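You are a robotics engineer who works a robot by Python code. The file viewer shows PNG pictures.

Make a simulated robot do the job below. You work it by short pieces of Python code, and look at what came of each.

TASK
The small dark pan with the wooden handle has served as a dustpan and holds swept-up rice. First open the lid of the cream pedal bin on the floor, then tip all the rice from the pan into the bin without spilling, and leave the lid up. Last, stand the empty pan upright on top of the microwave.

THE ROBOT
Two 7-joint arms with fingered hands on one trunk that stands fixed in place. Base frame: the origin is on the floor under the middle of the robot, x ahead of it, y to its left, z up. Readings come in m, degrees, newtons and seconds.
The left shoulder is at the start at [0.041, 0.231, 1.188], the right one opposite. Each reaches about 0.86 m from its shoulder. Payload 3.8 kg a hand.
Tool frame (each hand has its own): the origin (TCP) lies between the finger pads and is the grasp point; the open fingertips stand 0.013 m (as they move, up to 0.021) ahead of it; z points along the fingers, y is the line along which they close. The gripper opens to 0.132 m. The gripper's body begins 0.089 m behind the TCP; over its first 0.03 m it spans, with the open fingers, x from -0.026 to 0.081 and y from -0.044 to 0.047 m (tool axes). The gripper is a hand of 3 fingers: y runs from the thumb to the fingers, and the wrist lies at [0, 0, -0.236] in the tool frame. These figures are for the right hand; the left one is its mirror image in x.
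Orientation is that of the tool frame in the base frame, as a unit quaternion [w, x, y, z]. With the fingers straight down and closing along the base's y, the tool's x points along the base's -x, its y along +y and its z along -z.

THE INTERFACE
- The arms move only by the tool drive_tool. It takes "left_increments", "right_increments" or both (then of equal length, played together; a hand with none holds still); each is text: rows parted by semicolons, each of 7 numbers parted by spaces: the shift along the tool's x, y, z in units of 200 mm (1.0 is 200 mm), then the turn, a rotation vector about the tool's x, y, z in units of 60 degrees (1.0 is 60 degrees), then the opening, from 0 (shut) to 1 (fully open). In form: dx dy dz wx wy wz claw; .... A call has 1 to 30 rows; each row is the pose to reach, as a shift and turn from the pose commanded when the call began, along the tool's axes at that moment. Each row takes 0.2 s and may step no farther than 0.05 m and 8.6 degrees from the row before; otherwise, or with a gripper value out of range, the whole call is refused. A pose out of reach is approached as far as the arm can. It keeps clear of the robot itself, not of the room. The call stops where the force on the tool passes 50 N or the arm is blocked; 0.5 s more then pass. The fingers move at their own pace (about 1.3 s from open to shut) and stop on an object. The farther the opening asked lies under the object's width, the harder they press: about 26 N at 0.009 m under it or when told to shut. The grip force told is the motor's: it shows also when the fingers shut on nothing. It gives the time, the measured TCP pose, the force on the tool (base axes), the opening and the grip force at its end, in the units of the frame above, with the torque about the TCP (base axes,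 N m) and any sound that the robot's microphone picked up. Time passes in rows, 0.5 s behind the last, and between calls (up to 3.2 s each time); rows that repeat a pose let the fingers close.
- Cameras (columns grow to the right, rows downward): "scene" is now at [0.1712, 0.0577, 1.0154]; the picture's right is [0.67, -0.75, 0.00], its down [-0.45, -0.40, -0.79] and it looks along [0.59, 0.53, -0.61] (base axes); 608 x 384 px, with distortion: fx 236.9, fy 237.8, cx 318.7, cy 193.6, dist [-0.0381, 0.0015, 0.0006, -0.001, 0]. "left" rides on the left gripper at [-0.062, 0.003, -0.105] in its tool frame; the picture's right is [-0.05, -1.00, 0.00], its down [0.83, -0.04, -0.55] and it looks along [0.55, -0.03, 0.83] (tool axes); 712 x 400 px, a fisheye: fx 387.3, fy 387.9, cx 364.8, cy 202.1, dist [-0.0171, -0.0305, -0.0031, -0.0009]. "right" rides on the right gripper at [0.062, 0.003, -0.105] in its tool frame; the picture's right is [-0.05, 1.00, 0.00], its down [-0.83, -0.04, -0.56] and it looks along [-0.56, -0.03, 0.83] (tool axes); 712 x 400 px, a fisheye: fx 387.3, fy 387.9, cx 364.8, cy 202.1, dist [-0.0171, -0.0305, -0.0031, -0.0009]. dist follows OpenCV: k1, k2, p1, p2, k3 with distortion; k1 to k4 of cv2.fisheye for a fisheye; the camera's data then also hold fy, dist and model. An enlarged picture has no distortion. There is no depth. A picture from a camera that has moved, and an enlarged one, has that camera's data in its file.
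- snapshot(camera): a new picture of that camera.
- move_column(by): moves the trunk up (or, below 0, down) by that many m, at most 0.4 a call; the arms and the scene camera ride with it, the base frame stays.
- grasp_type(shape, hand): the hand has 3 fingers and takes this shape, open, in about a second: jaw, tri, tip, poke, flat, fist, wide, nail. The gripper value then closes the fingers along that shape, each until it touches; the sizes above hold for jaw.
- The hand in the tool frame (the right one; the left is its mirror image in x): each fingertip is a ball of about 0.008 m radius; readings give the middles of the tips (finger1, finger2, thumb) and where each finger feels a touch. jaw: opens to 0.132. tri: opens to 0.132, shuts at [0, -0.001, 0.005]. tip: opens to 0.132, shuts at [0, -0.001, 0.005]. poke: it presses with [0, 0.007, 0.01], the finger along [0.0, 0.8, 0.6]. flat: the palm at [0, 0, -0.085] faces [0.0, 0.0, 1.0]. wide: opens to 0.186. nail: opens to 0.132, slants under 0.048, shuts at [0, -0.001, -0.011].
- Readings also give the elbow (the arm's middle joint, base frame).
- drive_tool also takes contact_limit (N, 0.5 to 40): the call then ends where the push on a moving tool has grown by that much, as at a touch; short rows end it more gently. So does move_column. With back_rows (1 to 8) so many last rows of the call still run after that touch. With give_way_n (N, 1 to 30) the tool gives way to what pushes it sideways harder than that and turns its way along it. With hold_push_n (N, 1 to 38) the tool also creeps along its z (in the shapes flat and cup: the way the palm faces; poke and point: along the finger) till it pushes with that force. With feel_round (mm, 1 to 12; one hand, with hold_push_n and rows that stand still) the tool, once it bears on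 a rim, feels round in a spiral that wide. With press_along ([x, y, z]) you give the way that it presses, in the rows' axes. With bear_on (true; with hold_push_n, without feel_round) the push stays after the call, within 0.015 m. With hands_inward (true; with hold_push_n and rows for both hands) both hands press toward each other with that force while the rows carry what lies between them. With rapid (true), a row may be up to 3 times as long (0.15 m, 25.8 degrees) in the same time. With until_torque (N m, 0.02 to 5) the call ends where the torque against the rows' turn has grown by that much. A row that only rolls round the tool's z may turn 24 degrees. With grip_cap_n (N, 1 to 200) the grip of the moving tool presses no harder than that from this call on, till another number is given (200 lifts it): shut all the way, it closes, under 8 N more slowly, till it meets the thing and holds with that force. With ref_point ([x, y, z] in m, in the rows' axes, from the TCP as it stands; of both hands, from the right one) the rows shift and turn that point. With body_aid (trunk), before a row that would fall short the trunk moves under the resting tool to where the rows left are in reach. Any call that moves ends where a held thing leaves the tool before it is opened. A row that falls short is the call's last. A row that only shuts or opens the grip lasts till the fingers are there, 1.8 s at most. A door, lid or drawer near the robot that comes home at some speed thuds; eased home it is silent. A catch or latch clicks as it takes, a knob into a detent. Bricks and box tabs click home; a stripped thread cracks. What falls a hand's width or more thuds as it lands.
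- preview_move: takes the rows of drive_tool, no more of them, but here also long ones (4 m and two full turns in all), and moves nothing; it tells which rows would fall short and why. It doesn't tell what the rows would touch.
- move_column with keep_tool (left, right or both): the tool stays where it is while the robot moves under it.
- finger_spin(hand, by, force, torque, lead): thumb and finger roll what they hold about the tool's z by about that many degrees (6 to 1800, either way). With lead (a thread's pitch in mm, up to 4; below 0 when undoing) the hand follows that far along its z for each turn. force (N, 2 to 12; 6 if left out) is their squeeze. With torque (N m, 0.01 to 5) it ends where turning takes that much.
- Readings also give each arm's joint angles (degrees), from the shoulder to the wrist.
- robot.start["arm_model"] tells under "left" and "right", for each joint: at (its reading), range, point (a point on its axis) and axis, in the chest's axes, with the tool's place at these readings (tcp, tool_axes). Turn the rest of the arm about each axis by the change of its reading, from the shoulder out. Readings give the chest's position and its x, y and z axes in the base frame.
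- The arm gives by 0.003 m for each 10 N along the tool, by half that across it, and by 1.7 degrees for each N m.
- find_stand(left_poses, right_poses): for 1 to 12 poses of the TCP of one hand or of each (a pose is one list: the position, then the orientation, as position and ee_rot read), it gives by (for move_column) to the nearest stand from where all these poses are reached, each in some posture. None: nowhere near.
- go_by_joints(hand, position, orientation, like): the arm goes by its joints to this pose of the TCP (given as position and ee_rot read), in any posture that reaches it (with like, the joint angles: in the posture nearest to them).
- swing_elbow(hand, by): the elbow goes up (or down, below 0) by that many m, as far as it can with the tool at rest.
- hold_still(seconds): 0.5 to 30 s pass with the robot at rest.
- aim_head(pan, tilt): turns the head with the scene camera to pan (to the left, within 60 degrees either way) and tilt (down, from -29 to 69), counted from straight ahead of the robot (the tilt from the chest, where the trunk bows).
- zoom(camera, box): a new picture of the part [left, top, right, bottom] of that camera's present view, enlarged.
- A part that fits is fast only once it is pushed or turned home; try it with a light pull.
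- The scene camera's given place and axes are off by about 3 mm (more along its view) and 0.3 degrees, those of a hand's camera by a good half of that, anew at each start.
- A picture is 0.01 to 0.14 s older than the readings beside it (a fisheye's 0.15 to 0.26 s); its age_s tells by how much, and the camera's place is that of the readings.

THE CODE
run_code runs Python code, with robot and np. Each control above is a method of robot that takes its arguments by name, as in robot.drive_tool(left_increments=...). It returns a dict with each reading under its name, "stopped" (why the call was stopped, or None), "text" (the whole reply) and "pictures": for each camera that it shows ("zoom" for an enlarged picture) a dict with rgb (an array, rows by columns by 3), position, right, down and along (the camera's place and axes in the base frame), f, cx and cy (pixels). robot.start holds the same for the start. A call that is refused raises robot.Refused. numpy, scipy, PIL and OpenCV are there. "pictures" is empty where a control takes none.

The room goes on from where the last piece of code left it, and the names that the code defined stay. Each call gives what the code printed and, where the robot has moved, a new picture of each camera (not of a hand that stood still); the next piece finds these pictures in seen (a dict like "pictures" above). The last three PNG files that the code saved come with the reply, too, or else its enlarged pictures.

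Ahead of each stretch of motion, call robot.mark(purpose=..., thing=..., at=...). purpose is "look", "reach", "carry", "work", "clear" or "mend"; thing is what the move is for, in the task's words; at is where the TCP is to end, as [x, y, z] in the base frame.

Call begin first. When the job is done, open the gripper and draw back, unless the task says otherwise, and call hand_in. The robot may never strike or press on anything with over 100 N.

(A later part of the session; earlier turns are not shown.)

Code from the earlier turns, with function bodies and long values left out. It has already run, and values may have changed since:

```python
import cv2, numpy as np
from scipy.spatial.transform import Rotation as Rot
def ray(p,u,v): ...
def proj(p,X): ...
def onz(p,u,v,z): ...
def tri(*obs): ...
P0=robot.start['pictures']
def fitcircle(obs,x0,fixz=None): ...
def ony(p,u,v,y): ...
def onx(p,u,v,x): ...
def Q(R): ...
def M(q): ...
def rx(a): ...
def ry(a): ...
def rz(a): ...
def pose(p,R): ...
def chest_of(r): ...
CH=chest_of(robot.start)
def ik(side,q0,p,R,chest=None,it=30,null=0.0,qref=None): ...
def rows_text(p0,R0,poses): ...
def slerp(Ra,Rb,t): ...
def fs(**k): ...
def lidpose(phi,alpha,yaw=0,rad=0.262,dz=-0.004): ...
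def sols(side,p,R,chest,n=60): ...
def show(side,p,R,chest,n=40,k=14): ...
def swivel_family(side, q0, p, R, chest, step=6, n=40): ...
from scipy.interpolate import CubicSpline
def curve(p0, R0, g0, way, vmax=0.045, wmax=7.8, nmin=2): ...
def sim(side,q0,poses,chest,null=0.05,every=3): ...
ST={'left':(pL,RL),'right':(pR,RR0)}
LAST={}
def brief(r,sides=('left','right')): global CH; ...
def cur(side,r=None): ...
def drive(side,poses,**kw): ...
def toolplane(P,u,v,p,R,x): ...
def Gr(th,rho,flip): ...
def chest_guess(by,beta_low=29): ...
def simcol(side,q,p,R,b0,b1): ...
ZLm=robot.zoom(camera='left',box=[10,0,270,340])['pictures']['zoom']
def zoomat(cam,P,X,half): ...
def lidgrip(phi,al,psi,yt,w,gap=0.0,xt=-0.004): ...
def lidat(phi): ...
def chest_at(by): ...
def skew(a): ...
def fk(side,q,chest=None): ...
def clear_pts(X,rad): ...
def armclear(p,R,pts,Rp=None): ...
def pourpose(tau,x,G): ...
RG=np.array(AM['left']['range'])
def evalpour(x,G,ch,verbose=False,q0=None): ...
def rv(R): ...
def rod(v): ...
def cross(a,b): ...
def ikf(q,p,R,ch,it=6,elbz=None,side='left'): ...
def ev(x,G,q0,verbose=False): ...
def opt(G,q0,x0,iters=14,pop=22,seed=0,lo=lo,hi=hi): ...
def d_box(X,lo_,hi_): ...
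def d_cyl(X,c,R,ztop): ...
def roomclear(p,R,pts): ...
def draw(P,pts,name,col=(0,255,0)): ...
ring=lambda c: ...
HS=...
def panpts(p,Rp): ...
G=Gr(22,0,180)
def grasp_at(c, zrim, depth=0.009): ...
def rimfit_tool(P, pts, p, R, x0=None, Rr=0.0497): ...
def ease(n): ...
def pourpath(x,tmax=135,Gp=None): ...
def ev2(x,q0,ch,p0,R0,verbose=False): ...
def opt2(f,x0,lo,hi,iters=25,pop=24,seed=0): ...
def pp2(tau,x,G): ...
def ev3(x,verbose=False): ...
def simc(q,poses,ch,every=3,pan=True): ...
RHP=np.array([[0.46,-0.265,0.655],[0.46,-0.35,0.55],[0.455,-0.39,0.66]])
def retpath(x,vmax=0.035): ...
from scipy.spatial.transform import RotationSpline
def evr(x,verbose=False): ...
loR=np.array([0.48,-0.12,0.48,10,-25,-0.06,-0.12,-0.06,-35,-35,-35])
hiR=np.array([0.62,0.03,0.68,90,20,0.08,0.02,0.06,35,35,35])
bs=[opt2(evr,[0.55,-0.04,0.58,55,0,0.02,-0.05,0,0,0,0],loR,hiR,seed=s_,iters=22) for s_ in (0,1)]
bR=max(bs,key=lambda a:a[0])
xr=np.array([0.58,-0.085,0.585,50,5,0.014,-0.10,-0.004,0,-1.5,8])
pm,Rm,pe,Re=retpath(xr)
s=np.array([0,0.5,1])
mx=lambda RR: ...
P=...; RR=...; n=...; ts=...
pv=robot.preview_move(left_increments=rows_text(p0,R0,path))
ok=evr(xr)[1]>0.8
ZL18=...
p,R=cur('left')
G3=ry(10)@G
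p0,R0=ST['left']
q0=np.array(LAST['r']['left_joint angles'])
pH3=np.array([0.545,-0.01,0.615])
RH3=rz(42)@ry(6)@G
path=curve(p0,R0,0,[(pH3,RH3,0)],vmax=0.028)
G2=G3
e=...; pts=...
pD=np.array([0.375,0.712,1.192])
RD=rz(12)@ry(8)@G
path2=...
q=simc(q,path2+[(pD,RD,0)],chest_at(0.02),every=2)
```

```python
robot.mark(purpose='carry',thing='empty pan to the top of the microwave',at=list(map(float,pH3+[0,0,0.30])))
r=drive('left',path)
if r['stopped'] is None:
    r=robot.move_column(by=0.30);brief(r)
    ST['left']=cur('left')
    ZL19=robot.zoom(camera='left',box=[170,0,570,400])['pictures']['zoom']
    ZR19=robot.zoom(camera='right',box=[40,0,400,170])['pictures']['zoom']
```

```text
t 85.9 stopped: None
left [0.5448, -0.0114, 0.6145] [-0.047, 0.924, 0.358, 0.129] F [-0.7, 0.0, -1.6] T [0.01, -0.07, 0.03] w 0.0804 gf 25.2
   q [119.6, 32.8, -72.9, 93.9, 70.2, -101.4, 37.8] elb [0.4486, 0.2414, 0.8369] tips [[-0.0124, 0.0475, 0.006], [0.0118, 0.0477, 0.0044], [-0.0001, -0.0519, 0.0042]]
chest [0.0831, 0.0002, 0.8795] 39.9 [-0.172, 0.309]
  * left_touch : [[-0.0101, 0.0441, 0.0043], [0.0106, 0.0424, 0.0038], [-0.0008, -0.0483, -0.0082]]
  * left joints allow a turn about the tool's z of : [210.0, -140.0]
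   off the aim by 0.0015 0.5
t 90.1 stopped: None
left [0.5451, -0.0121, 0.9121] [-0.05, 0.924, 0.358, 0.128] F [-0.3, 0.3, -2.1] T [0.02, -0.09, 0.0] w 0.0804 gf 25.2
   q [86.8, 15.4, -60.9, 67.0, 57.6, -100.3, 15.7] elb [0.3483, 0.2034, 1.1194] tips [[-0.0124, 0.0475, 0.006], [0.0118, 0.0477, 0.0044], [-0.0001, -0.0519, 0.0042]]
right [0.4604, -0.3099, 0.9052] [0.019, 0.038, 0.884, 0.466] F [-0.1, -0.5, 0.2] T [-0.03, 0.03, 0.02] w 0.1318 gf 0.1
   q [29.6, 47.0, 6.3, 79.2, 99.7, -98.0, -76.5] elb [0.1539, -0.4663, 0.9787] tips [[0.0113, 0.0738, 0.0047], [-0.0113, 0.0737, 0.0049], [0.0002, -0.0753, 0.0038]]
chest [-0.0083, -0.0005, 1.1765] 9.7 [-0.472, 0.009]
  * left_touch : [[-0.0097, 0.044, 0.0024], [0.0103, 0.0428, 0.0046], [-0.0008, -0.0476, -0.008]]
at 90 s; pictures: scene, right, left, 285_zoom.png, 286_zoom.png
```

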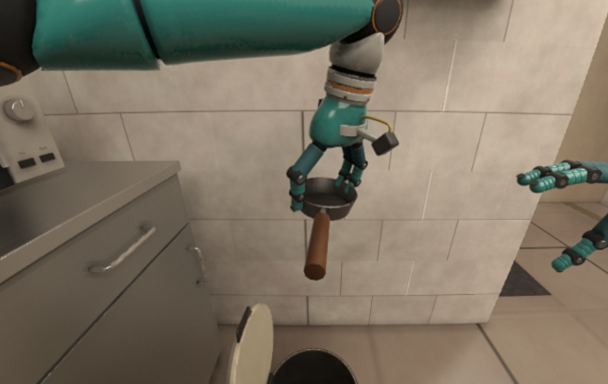

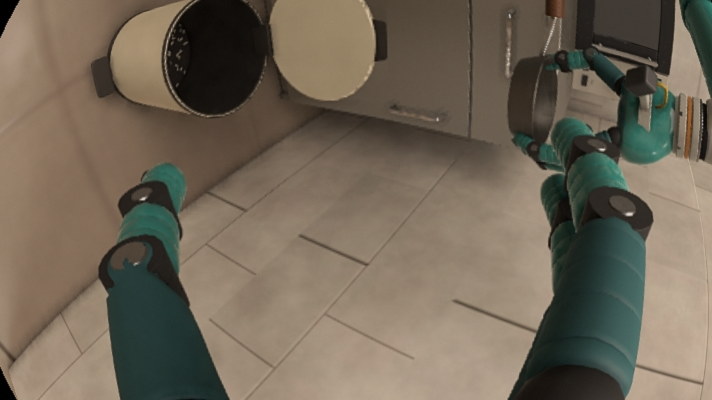

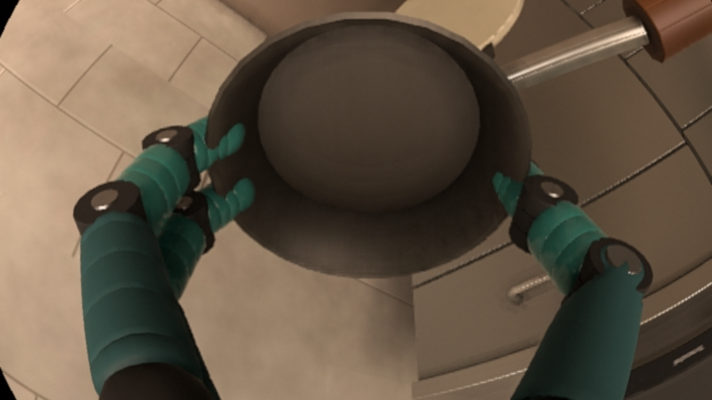

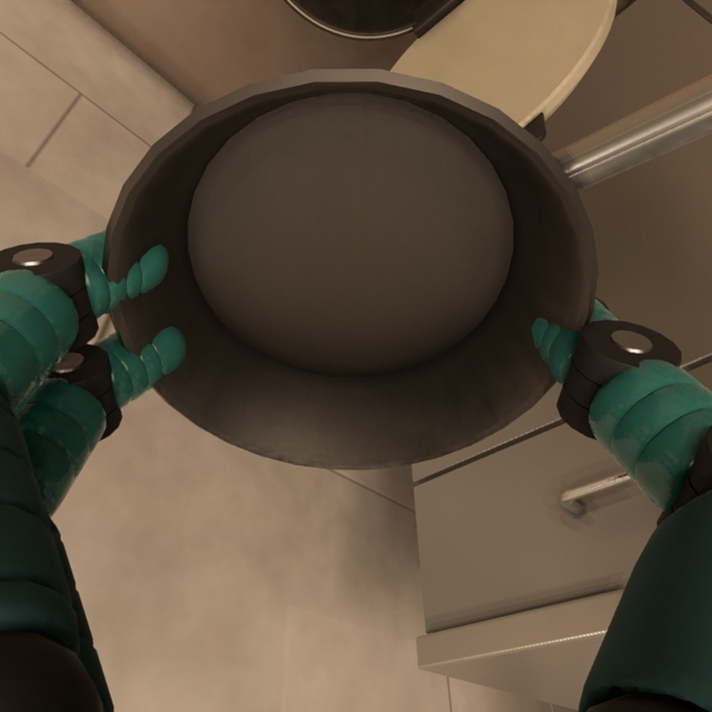

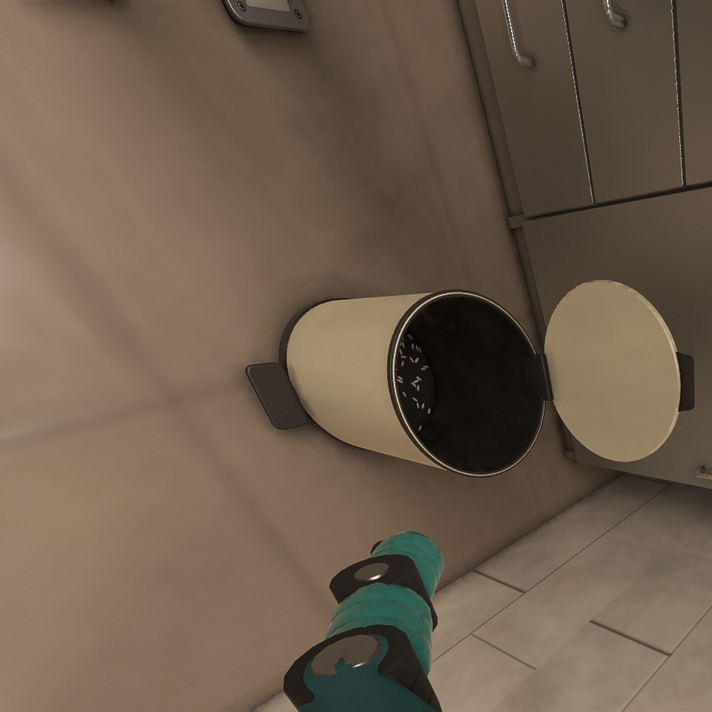

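```python
p0,R0=ST['left'];q0=np.array(LAST['r']['left_joint angles'])
print(rimfit_tool(ZL19,[(106,238),(127,182),(165,137),(226,94),(275,77),(340,69),(400,71),(470,91),(540,134),(584,202),(597,262),(552,383),(480,443),(370,469),(260,449),(190,415)],p0,R0))
G2=ry(12.3)@G
pD=np.array([0.362,0.712,1.192]);RD=rz(14)@ry(11)@G;RDh=rz(14)@ry(7)@G
path2=curve(p0,R0,0,[(np.array([0.505,0.22,1.125]),rz(33)@ry(2)@G,0),(np.array([0.43,0.50,1.24]),rz(23)@G,0),(pD+[0,0,0.032],RDh,0)],vmax=0.043)
q=simc(q0,path2+[(pD,RD,0)],CH,every=3)
print([round(float(d_box(panpts(p,R@G2.T),[0.253,0.585,0.88],[0.742,1.02,1.167]).min()),3) for p,R,g in path2[-12:]])
pv=robot.preview_move(left_increments=rows_text(p0,R0,path2+[(pD,RD,0)]));print(len(path2),pv['text'])
if 'every row is in reach' in pv['text']:
    robot.mark(purpose='carry',thing='empty pan to the top of the microwave',at=list(map(float,pD+[0,0,0.032])))
    r2=robot.aim_head(pan=60,tilt=0)
    r=drive('left',path2)
    ZL20=robot.zoom(camera='left',box=[170,0,570,400])['pictures']['zoom']
    S=robot.snapshot(camera='scene')['pictures']['scene'];Zs20=zoomat('scene',S,[0.33,0.72,1.21],45)
```

```text
(array([-0.0027,  0.0007, -0.0043]), array([ 0.1508,  0.0351, -0.9879]), array([ 2.0907, 13.3291]), np.float64(0.000921041114931527))
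0 [  87.   17.  -61.   69.   59. -101.   16.] 0.0 elb [0.35 0.21 1.12] wr [ 0.5  -0.05  1.15] [0.545 0.297 0.231] 0.176
3 [  88.   26.  -60.   80.   63. -104.   16.] 0.0 elb [0.36 0.26 1.15] wr [ 0.49 -0.01  1.19] [0.587 0.326 0.23 ] 0.167
6 [  91.   39.  -58.   92.   71. -108.   14.] 0.0 elb [0.35 0.32 1.18] wr [0.47 0.06 1.25] [0.647 0.382 0.249] 0.156
9 [  94.   55.  -54.  100.   79. -110.    6.] 0.0 elb [0.31 0.4  1.23] wr [0.45 0.14 1.32] [0.721 0.451 0.24 ] 0.147
12 [  96.   73.  -50.  104.   86. -110.   -9.] 0.0 elb [0.25 0.47 1.27] wr [0.41 0.25 1.39] [0.801 0.531 0.264] 0.129
15 [  95.   91.  -47.  101.   92. -108.  -32.] 0.0 elb [0.16 0.52 1.29] wr [0.37 0.37 1.44] [0.878 0.61  0.3  ] 0.127
18 [  92.  103.  -47.   89.   95. -105.  -57.] 0.0 elb [0.1  0.54 1.3 ] wr [0.34 0.49 1.46] [0.936 0.676 0.303] 0.129
21 [  90.  107.  -49.   73.   95. -105.  -80.] 0.0 elb [0.08 0.54 1.3 ] wr [0.32 0.6  1.46] [0.962 0.724 0.302] 0.129
24 [  91.  104.  -50.   55.   90. -108.  -99.] 0.0 elb [0.09 0.54 1.29] wr [0.31 0.67 1.46] [0.958 0.736 0.301] 0.121
27 [  88.  101.  -52.   46.   89. -108. -107.] 0.0 elb [0.11 0.54 1.29] wr [0.32 0.7  1.42] [0.951 0.729 0.282] 0.088
[0.113, 0.079, 0.06, 0.052, 0.044, 0.04, 0.037, 0.035, 0.032, 0.029, 0.028, 0.026]
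27 every row is in reach
left fingertips at the last pose, as now bent (base frame): [[0.365, 0.665, 1.186], [0.388, 0.671, 1.192], [0.352, 0.764, 1.19]]
t 97.5 stopped: None
left [0.3636, 0.7147, 1.2274] [-0.017, 0.984, 0.122, 0.132] F [0.6, -0.3, -2.6] T [-0.02, -0.07, 0.02] w 0.0802 gf 26.2
   q [100.2, 100.6, -60.2, 44.1, 87.0, -107.3, -107.9] elb [0.1061, 0.5312, 1.3029] tips [[-0.0124, 0.0475, 0.006], [0.0118, 0.0459, 0.0048], [-0.0001, -0.0519, 0.0042]]
chest [-0.0128, 0.0008, 1.1785] 9.0 [-0.472, 0.009]
  * left_touch : [[-0.0117, 0.0446, 0.0041], [0.0096, 0.0423, 0.0038], [-0.0008, -0.0478, -0.0089]]
  * left joints allow a turn about the tool's z of : [60.0, -280.0]
   off the aim by 0.0046 0.33
at 97 s; pictures: scene, left, 291_zoom.png, 293_zoom.png
```

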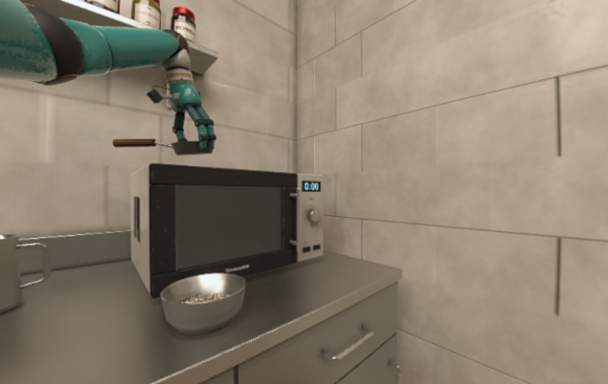

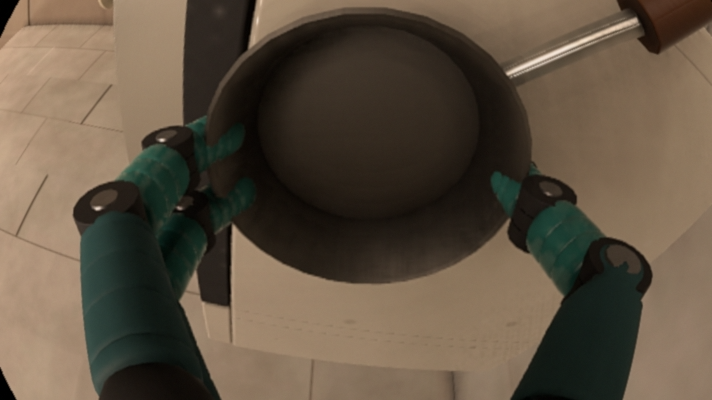

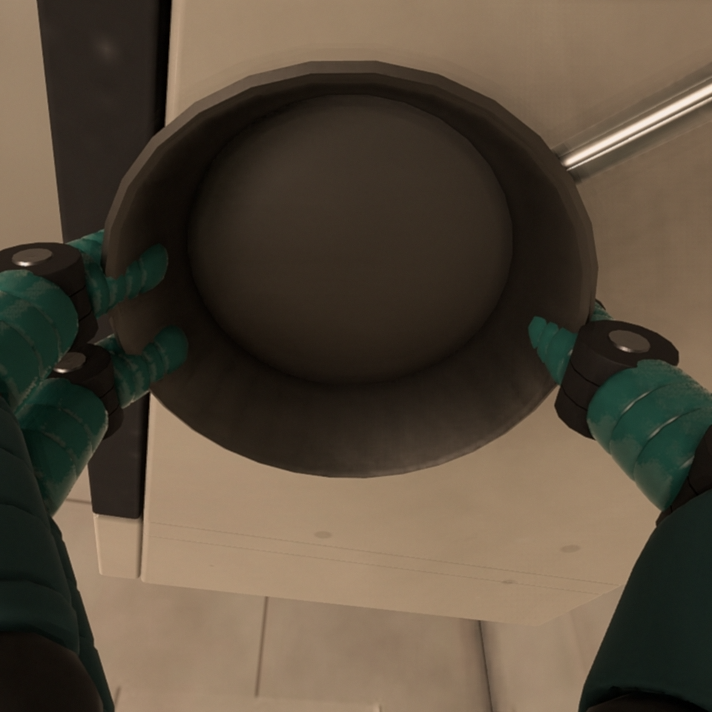

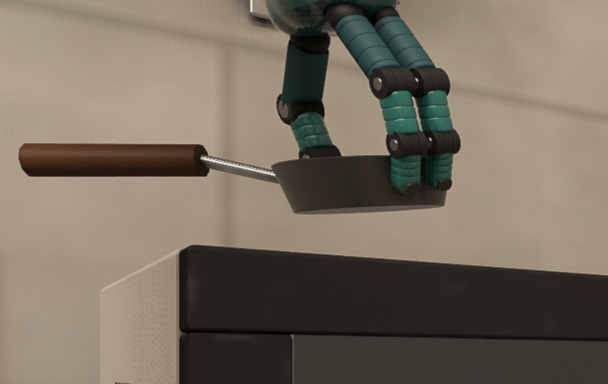

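```python
p0,R0=cur('left');q0=np.array(LAST['r']['left_joint angles'])
c_,n_,a_,e_=rimfit_tool(ZL20,[(105,236),(124,180),(162,129),(226,86),(275,69),(340,60),(400,64),(470,86),(540,134),(584,202),(598,262),(552,390),(480,450),(365,478),(260,456),(190,420)],p0,R0);print(c_,n_,a_,e_)
nw=R0@n_;ax=np.cross(nw,[0,0,1]);tilt=np.degrees(np.arcsin(np.linalg.norm(ax)));print('tilt now',tilt,nw)
print('seam',onz(ZL20,165,100,1.166),onz(ZL20,145,500,1.166))
RD=rod(ax/np.linalg.norm(ax)*np.radians(tilt-1.5))@R0
rimc=np.array([0.356,0.712,1.166+0.0295])
pD=rimc-RD@c_;print(pD)
ST['left']=(np.array([0.362,0.712,1.224]),RDh)
pc,Rc=ST['left']
down=[(pc+(pD+[0,0,0.008]-pc)*t,slerp(Rc,RD,min(1,t*1.15)),0.0) for t in (0.25,0.5,0.75,1.0)]+[(pD+[0,0,h],RD,0.0) for h in (0.004,0.001,-0.002,-0.005)]
q=simc(q0,down,CH,every=2)
pv=robot.preview_move(left_increments=rows_text(pc,Rc,down));print(pv['text'])
if 'every row is in reach' in pv['text']:
    robot.mark(purpose='carry',thing='empty pan to the top of the microwave',at=list(map(float,pD)))
    r=drive('left',down,contact_limit=4)
    ZL21=robot.zoom(camera='left',box=[170,0,570,400])['pictures']['zoom']
    S=robot.snapshot(camera='scene')['pictures']['scene'];Zs21=zoomat('scene',S,[0.33,0.72,1.21],45)
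```

```text
[-0.0038  0.0008 -0.0042] [ 0.1028  0.0572 -0.9931] [ 3.387  16.1083] 0.0008503877742128477
tilt now 9.954166019722424 [-0.1435 -0.0964  0.9849]
seam [0.3558 0.6612 1.166 ] [0.5952 0.6623 1.166 ]
[0.36   0.7136 1.1918]
0 [ 100.   99.  -61.   42.   87. -109. -109.] 0.0 elb [0.11 0.53 1.3 ] wr [0.31 0.7  1.45] [0.96  0.737 0.307] 0.113
2 [ 102.   94.  -62.   32.   83. -112. -113.] 0.0 elb [0.14 0.52 1.3 ] wr [0.32 0.71 1.44] [0.955 0.73  0.295] 0.103
4 [ 100.   94.  -62.   32.   84. -112. -113.] 0.0 elb [0.14 0.52 1.3 ] wr [0.33 0.72 1.43] [0.953 0.728 0.284] 0.093
6 [  98.   95.  -62.   34.   86. -111. -112.] 0.0 elb [0.14 0.52 1.3 ] wr [0.33 0.72 1.42] [0.952 0.728 0.278] 0.087
7 [  97.   95.  -62.   35.   87. -110. -112.] 0.0 elb [0.14 0.53 1.29] wr [0.33 0.72 1.42] [0.952 0.728 0.275] 0.084
every row is in reach
left fingertips at the last pose, as now bent (base frame): [[0.363, 0.666, 1.184], [0.386, 0.674, 1.188], [0.35, 0.766, 1.182]]
t 100.0 stopped: stopped in row 8 (left hand): the force on the tool changed by as much as was asked; the commanded pose now lies on the row's line, as far along as the tool got
left [0.3613, 0.7147, 1.1914] [0.014, 0.99, 0.125, 0.067] F [0.2, 0.5, -0.9] T [0.02, -0.04, -0.03] w 0.0802 gf 26.4
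   q [99.2, 94.0, -61.2, 32.1, 83.9, -111.1, -113.9] elb [0.1439, 0.522, 1.2976] tips [[-0.0124, 0.0475, 0.006], [0.0118, 0.0459, 0.0048], [-0.0005, -0.0512, 0.0034]]
chest [-0.0102, -0.0002, 1.1771] 9.1 [-0.474, 0.007]
  * left_touch : [[-0.0106, 0.0444, 0.0039], [0.0109, 0.0419, 0.0045], [-0.0015, -0.0472, -0.0089]]
  * left joints allow a turn about the tool's z of : [60.0, -280.0]
  * stopped in row 8 (left hand) : the force on the tool changed by as much as was asked; the commanded pose now lies on the row's line, as far along as the tool got
   off the aim by 0.0049 0.27
at 100 s; pictures: scene, left, 297_zoom.png, 299_zoom.png
```

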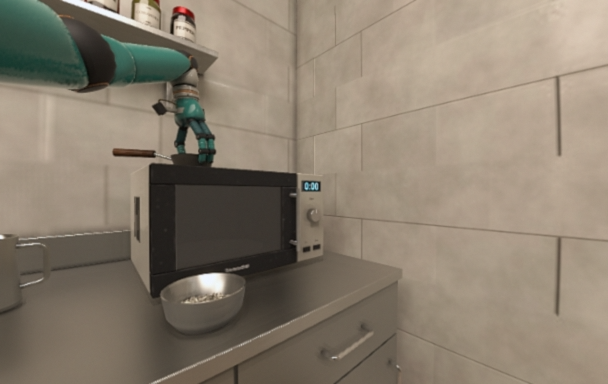

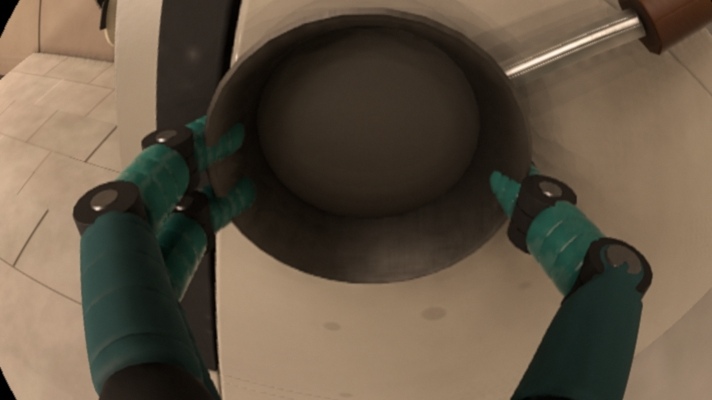

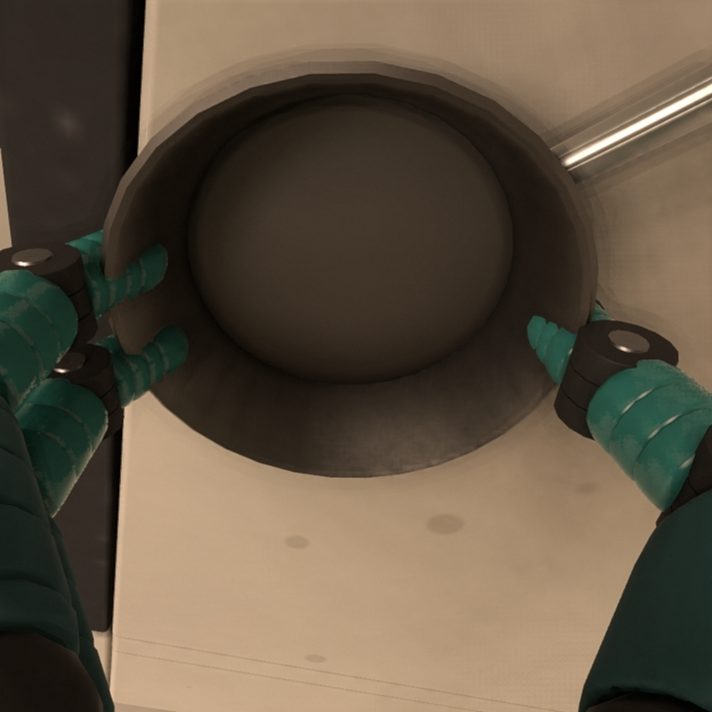

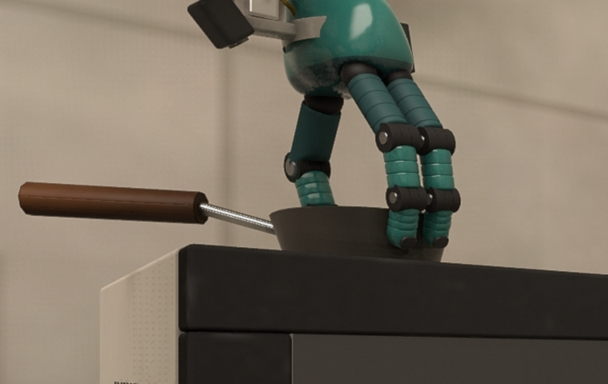

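```python
p0,R0=ST['left'];q0=np.array(LAST['r']['left_joint angles'])
Ru=rz(14)@ry(3)@G
pu=p0+[-0.004,-0.002,0.042]
pEnd=np.array([0.43,0.46,1.27]);REnd=rz(24)@ry(-6)@G
path=[(p0,R0,0.95)]+[(p0+(pu-p0)*t,slerp(R0,Ru,t),1.0) for t in (0.15,0.45,0.78)]
path+=curve(path[-1][0],path[-1][1],1.0,[(pu+[0.002,-0.03,0.02],rz(15)@ry(-1)@G,1.0),(pEnd,REnd,1.0)],vmax=0.038)
for p,R,g in path[:9]:print((p+R@np.array([0,-0.075,0.005])).round(3),(p+R@np.array([-0.012,0.074,0.005])).round(3))
q=simc(q0,path,CH,every=3)
pv=robot.preview_move(left_increments=rows_text(p0,R0,path));print(pv['text'])
if 'every row is in reach' in pv['text']:
    robot.mark(purpose='clear',thing='empty pan on top of the microwave',at=list(map(float,pEnd)))
    r=drive('left',path)
    S=robot.snapshot(camera='scene')['pictures']['scene'];Zs22=zoomat('scene',S,[0.33,0.72,1.21],45)
    PL=robot.snapshot(camera='left')['pictures']['left'];print(proj(PL,[0.356,0.712,1.19]))
```

```text
[0.344 0.787 1.183] [0.369 0.64  1.188]
[0.343 0.787 1.19 ] [0.368 0.64  1.194]
[0.342 0.787 1.204] [0.367 0.639 1.205]
[0.341 0.786 1.219] [0.366 0.639 1.217]
[0.341 0.777 1.228] [0.367 0.63  1.225]
[0.342 0.761 1.244] [0.369 0.614 1.24 ]
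[0.343 0.737 1.261] [0.373 0.591 1.256]
[0.348 0.707 1.274] [0.382 0.561 1.267]
[0.356 0.672 1.28 ] [0.393 0.527 1.273]
0 [  99.   95.  -61.   33.   84. -111. -113.] 0.0 elb [0.14 0.52 1.3 ] wr [0.33 0.72 1.43] [0.95  0.725 0.28 ] 0.088
3 [  96.  103.  -58.   48.   90. -106. -106.] 0.0 elb [0.09 0.54 1.3 ] wr [0.29 0.7  1.45] [0.961 0.74  0.305] 0.116
6 [  95.  113.  -55.   69.   97. -100.  -91.] 0.0 elb [0.04 0.54 1.3 ] wr [0.26 0.64 1.48] [0.974 0.756 0.307] 0.133
9 [  96.  111.  -50.   88.   96. -101.  -66.] 0.0 elb [0.05 0.54 1.3 ] wr [0.28 0.52 1.49] [0.973 0.736 0.308] 0.134
12 [  99.  101.  -48.   98.   93. -106.  -45.] 0.0 elb [0.11 0.53 1.3 ] wr [0.32 0.43 1.48] [0.946 0.682 0.308] 0.135
13 [  99.   99.  -48.   99.   92. -106.  -42.] 0.0 elb [0.11 0.53 1.3 ] wr [0.33 0.41 1.48] [0.939 0.674 0.308] 0.136
every row is in reach
left fingertips at the last pose, as now bent (base frame): [[0.442, 0.414, 1.26], [0.461, 0.424, 1.272], [0.411, 0.508, 1.267]]
t 104.5 stopped: None
left [0.4301, 0.4612, 1.27] [-0.047, 0.949, 0.201, 0.24] F [-0.1, -0.2, 1.1] T [-0.01, -0.04, 0.0] w 0.1317 gf 0.1
   q [96.7, 99.1, -46.8, 98.9, 92.1, -105.3, -42.6] elb [0.1105, 0.5304, 1.303] tips [[-0.0124, 0.0741, 0.0048], [0.0123, 0.0741, 0.0045], [0.0, -0.075, 0.0049]]
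chest [-0.0136, 0.0001, 1.1799] 8.5 [-0.474, 0.007]
  * left joints allow a turn about the tool's z of : [130.0, -210.0]
   off the aim by 0.0012 0.54
[[707.6775 138.3155]]
at 105 s; pictures: scene, left, 304_zoom.png
```

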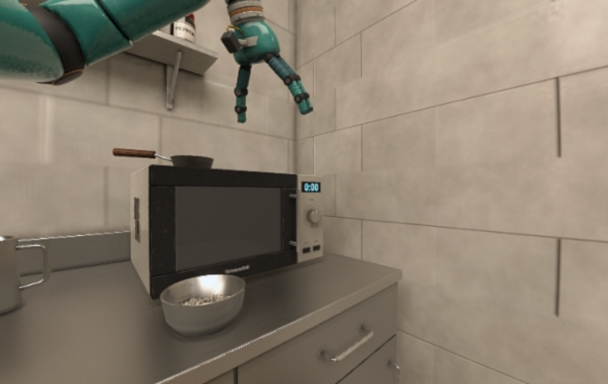

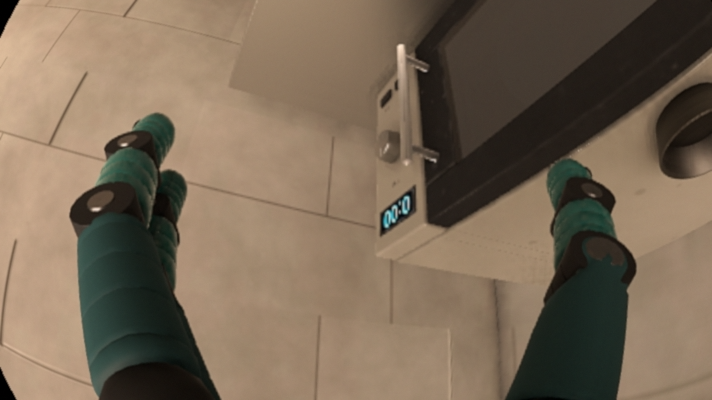

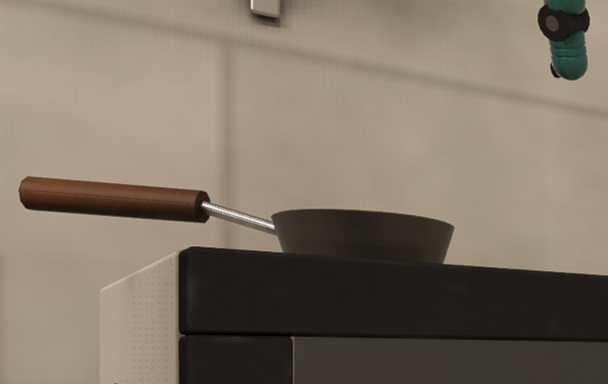

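```python
a=robot.zoom(camera='left',box=[620,50,712,210])['pictures']['zoom']
b_=robot.zoom(camera='right',box=[60,0,420,170])['pictures']['zoom']
c_=robot.zoom(camera='left',box=[0,0,400,260])['pictures']['zoom']
```

```text
at 105 s; pictures: 307_zoom.png, 308_zoom.png, 309_zoom.png
```

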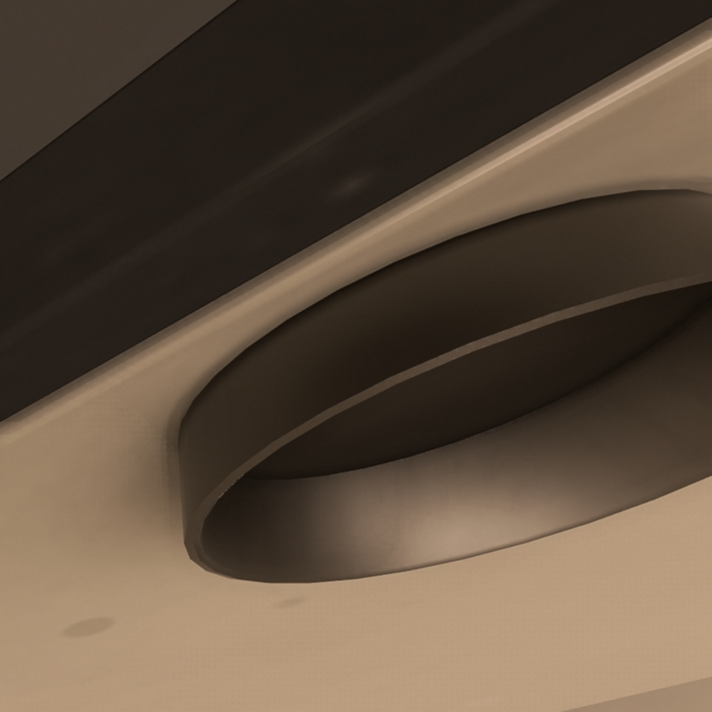

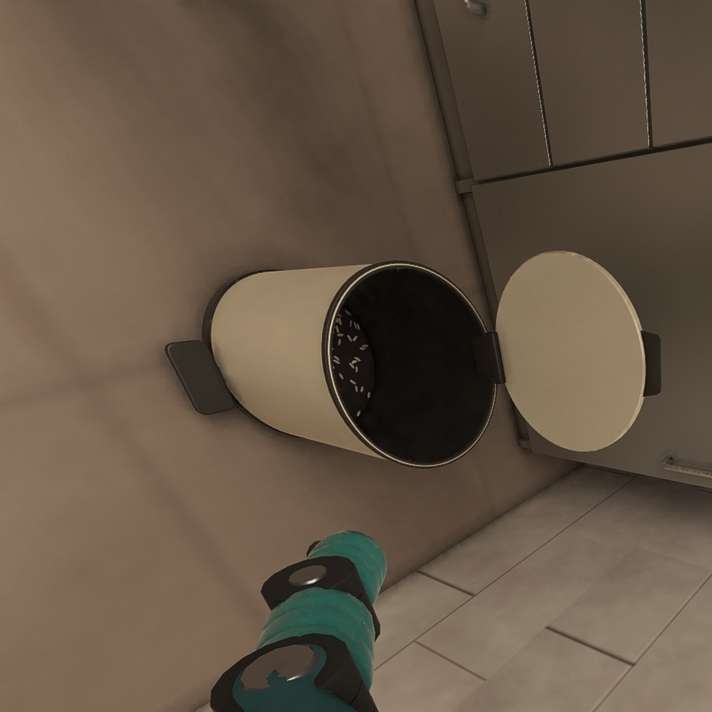

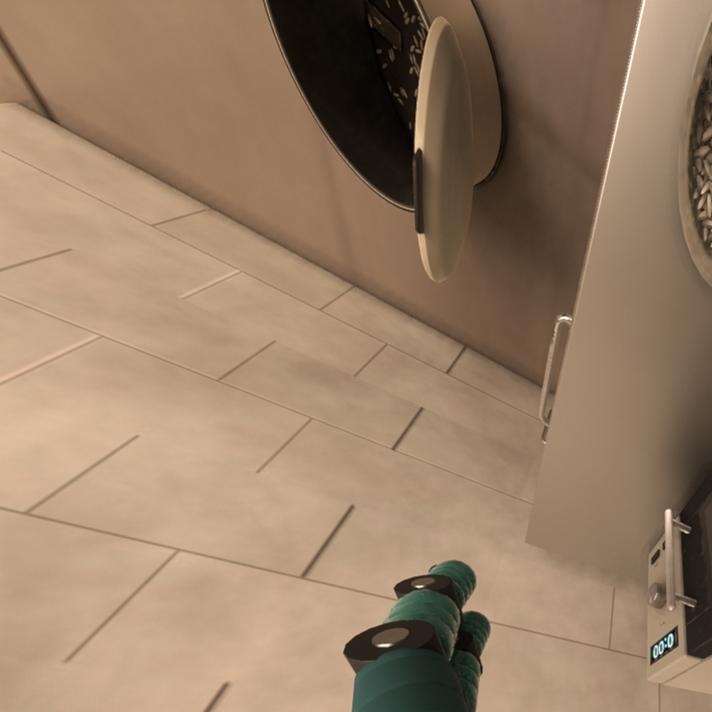

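Request:
hand_in()

```text
Handed in.
```

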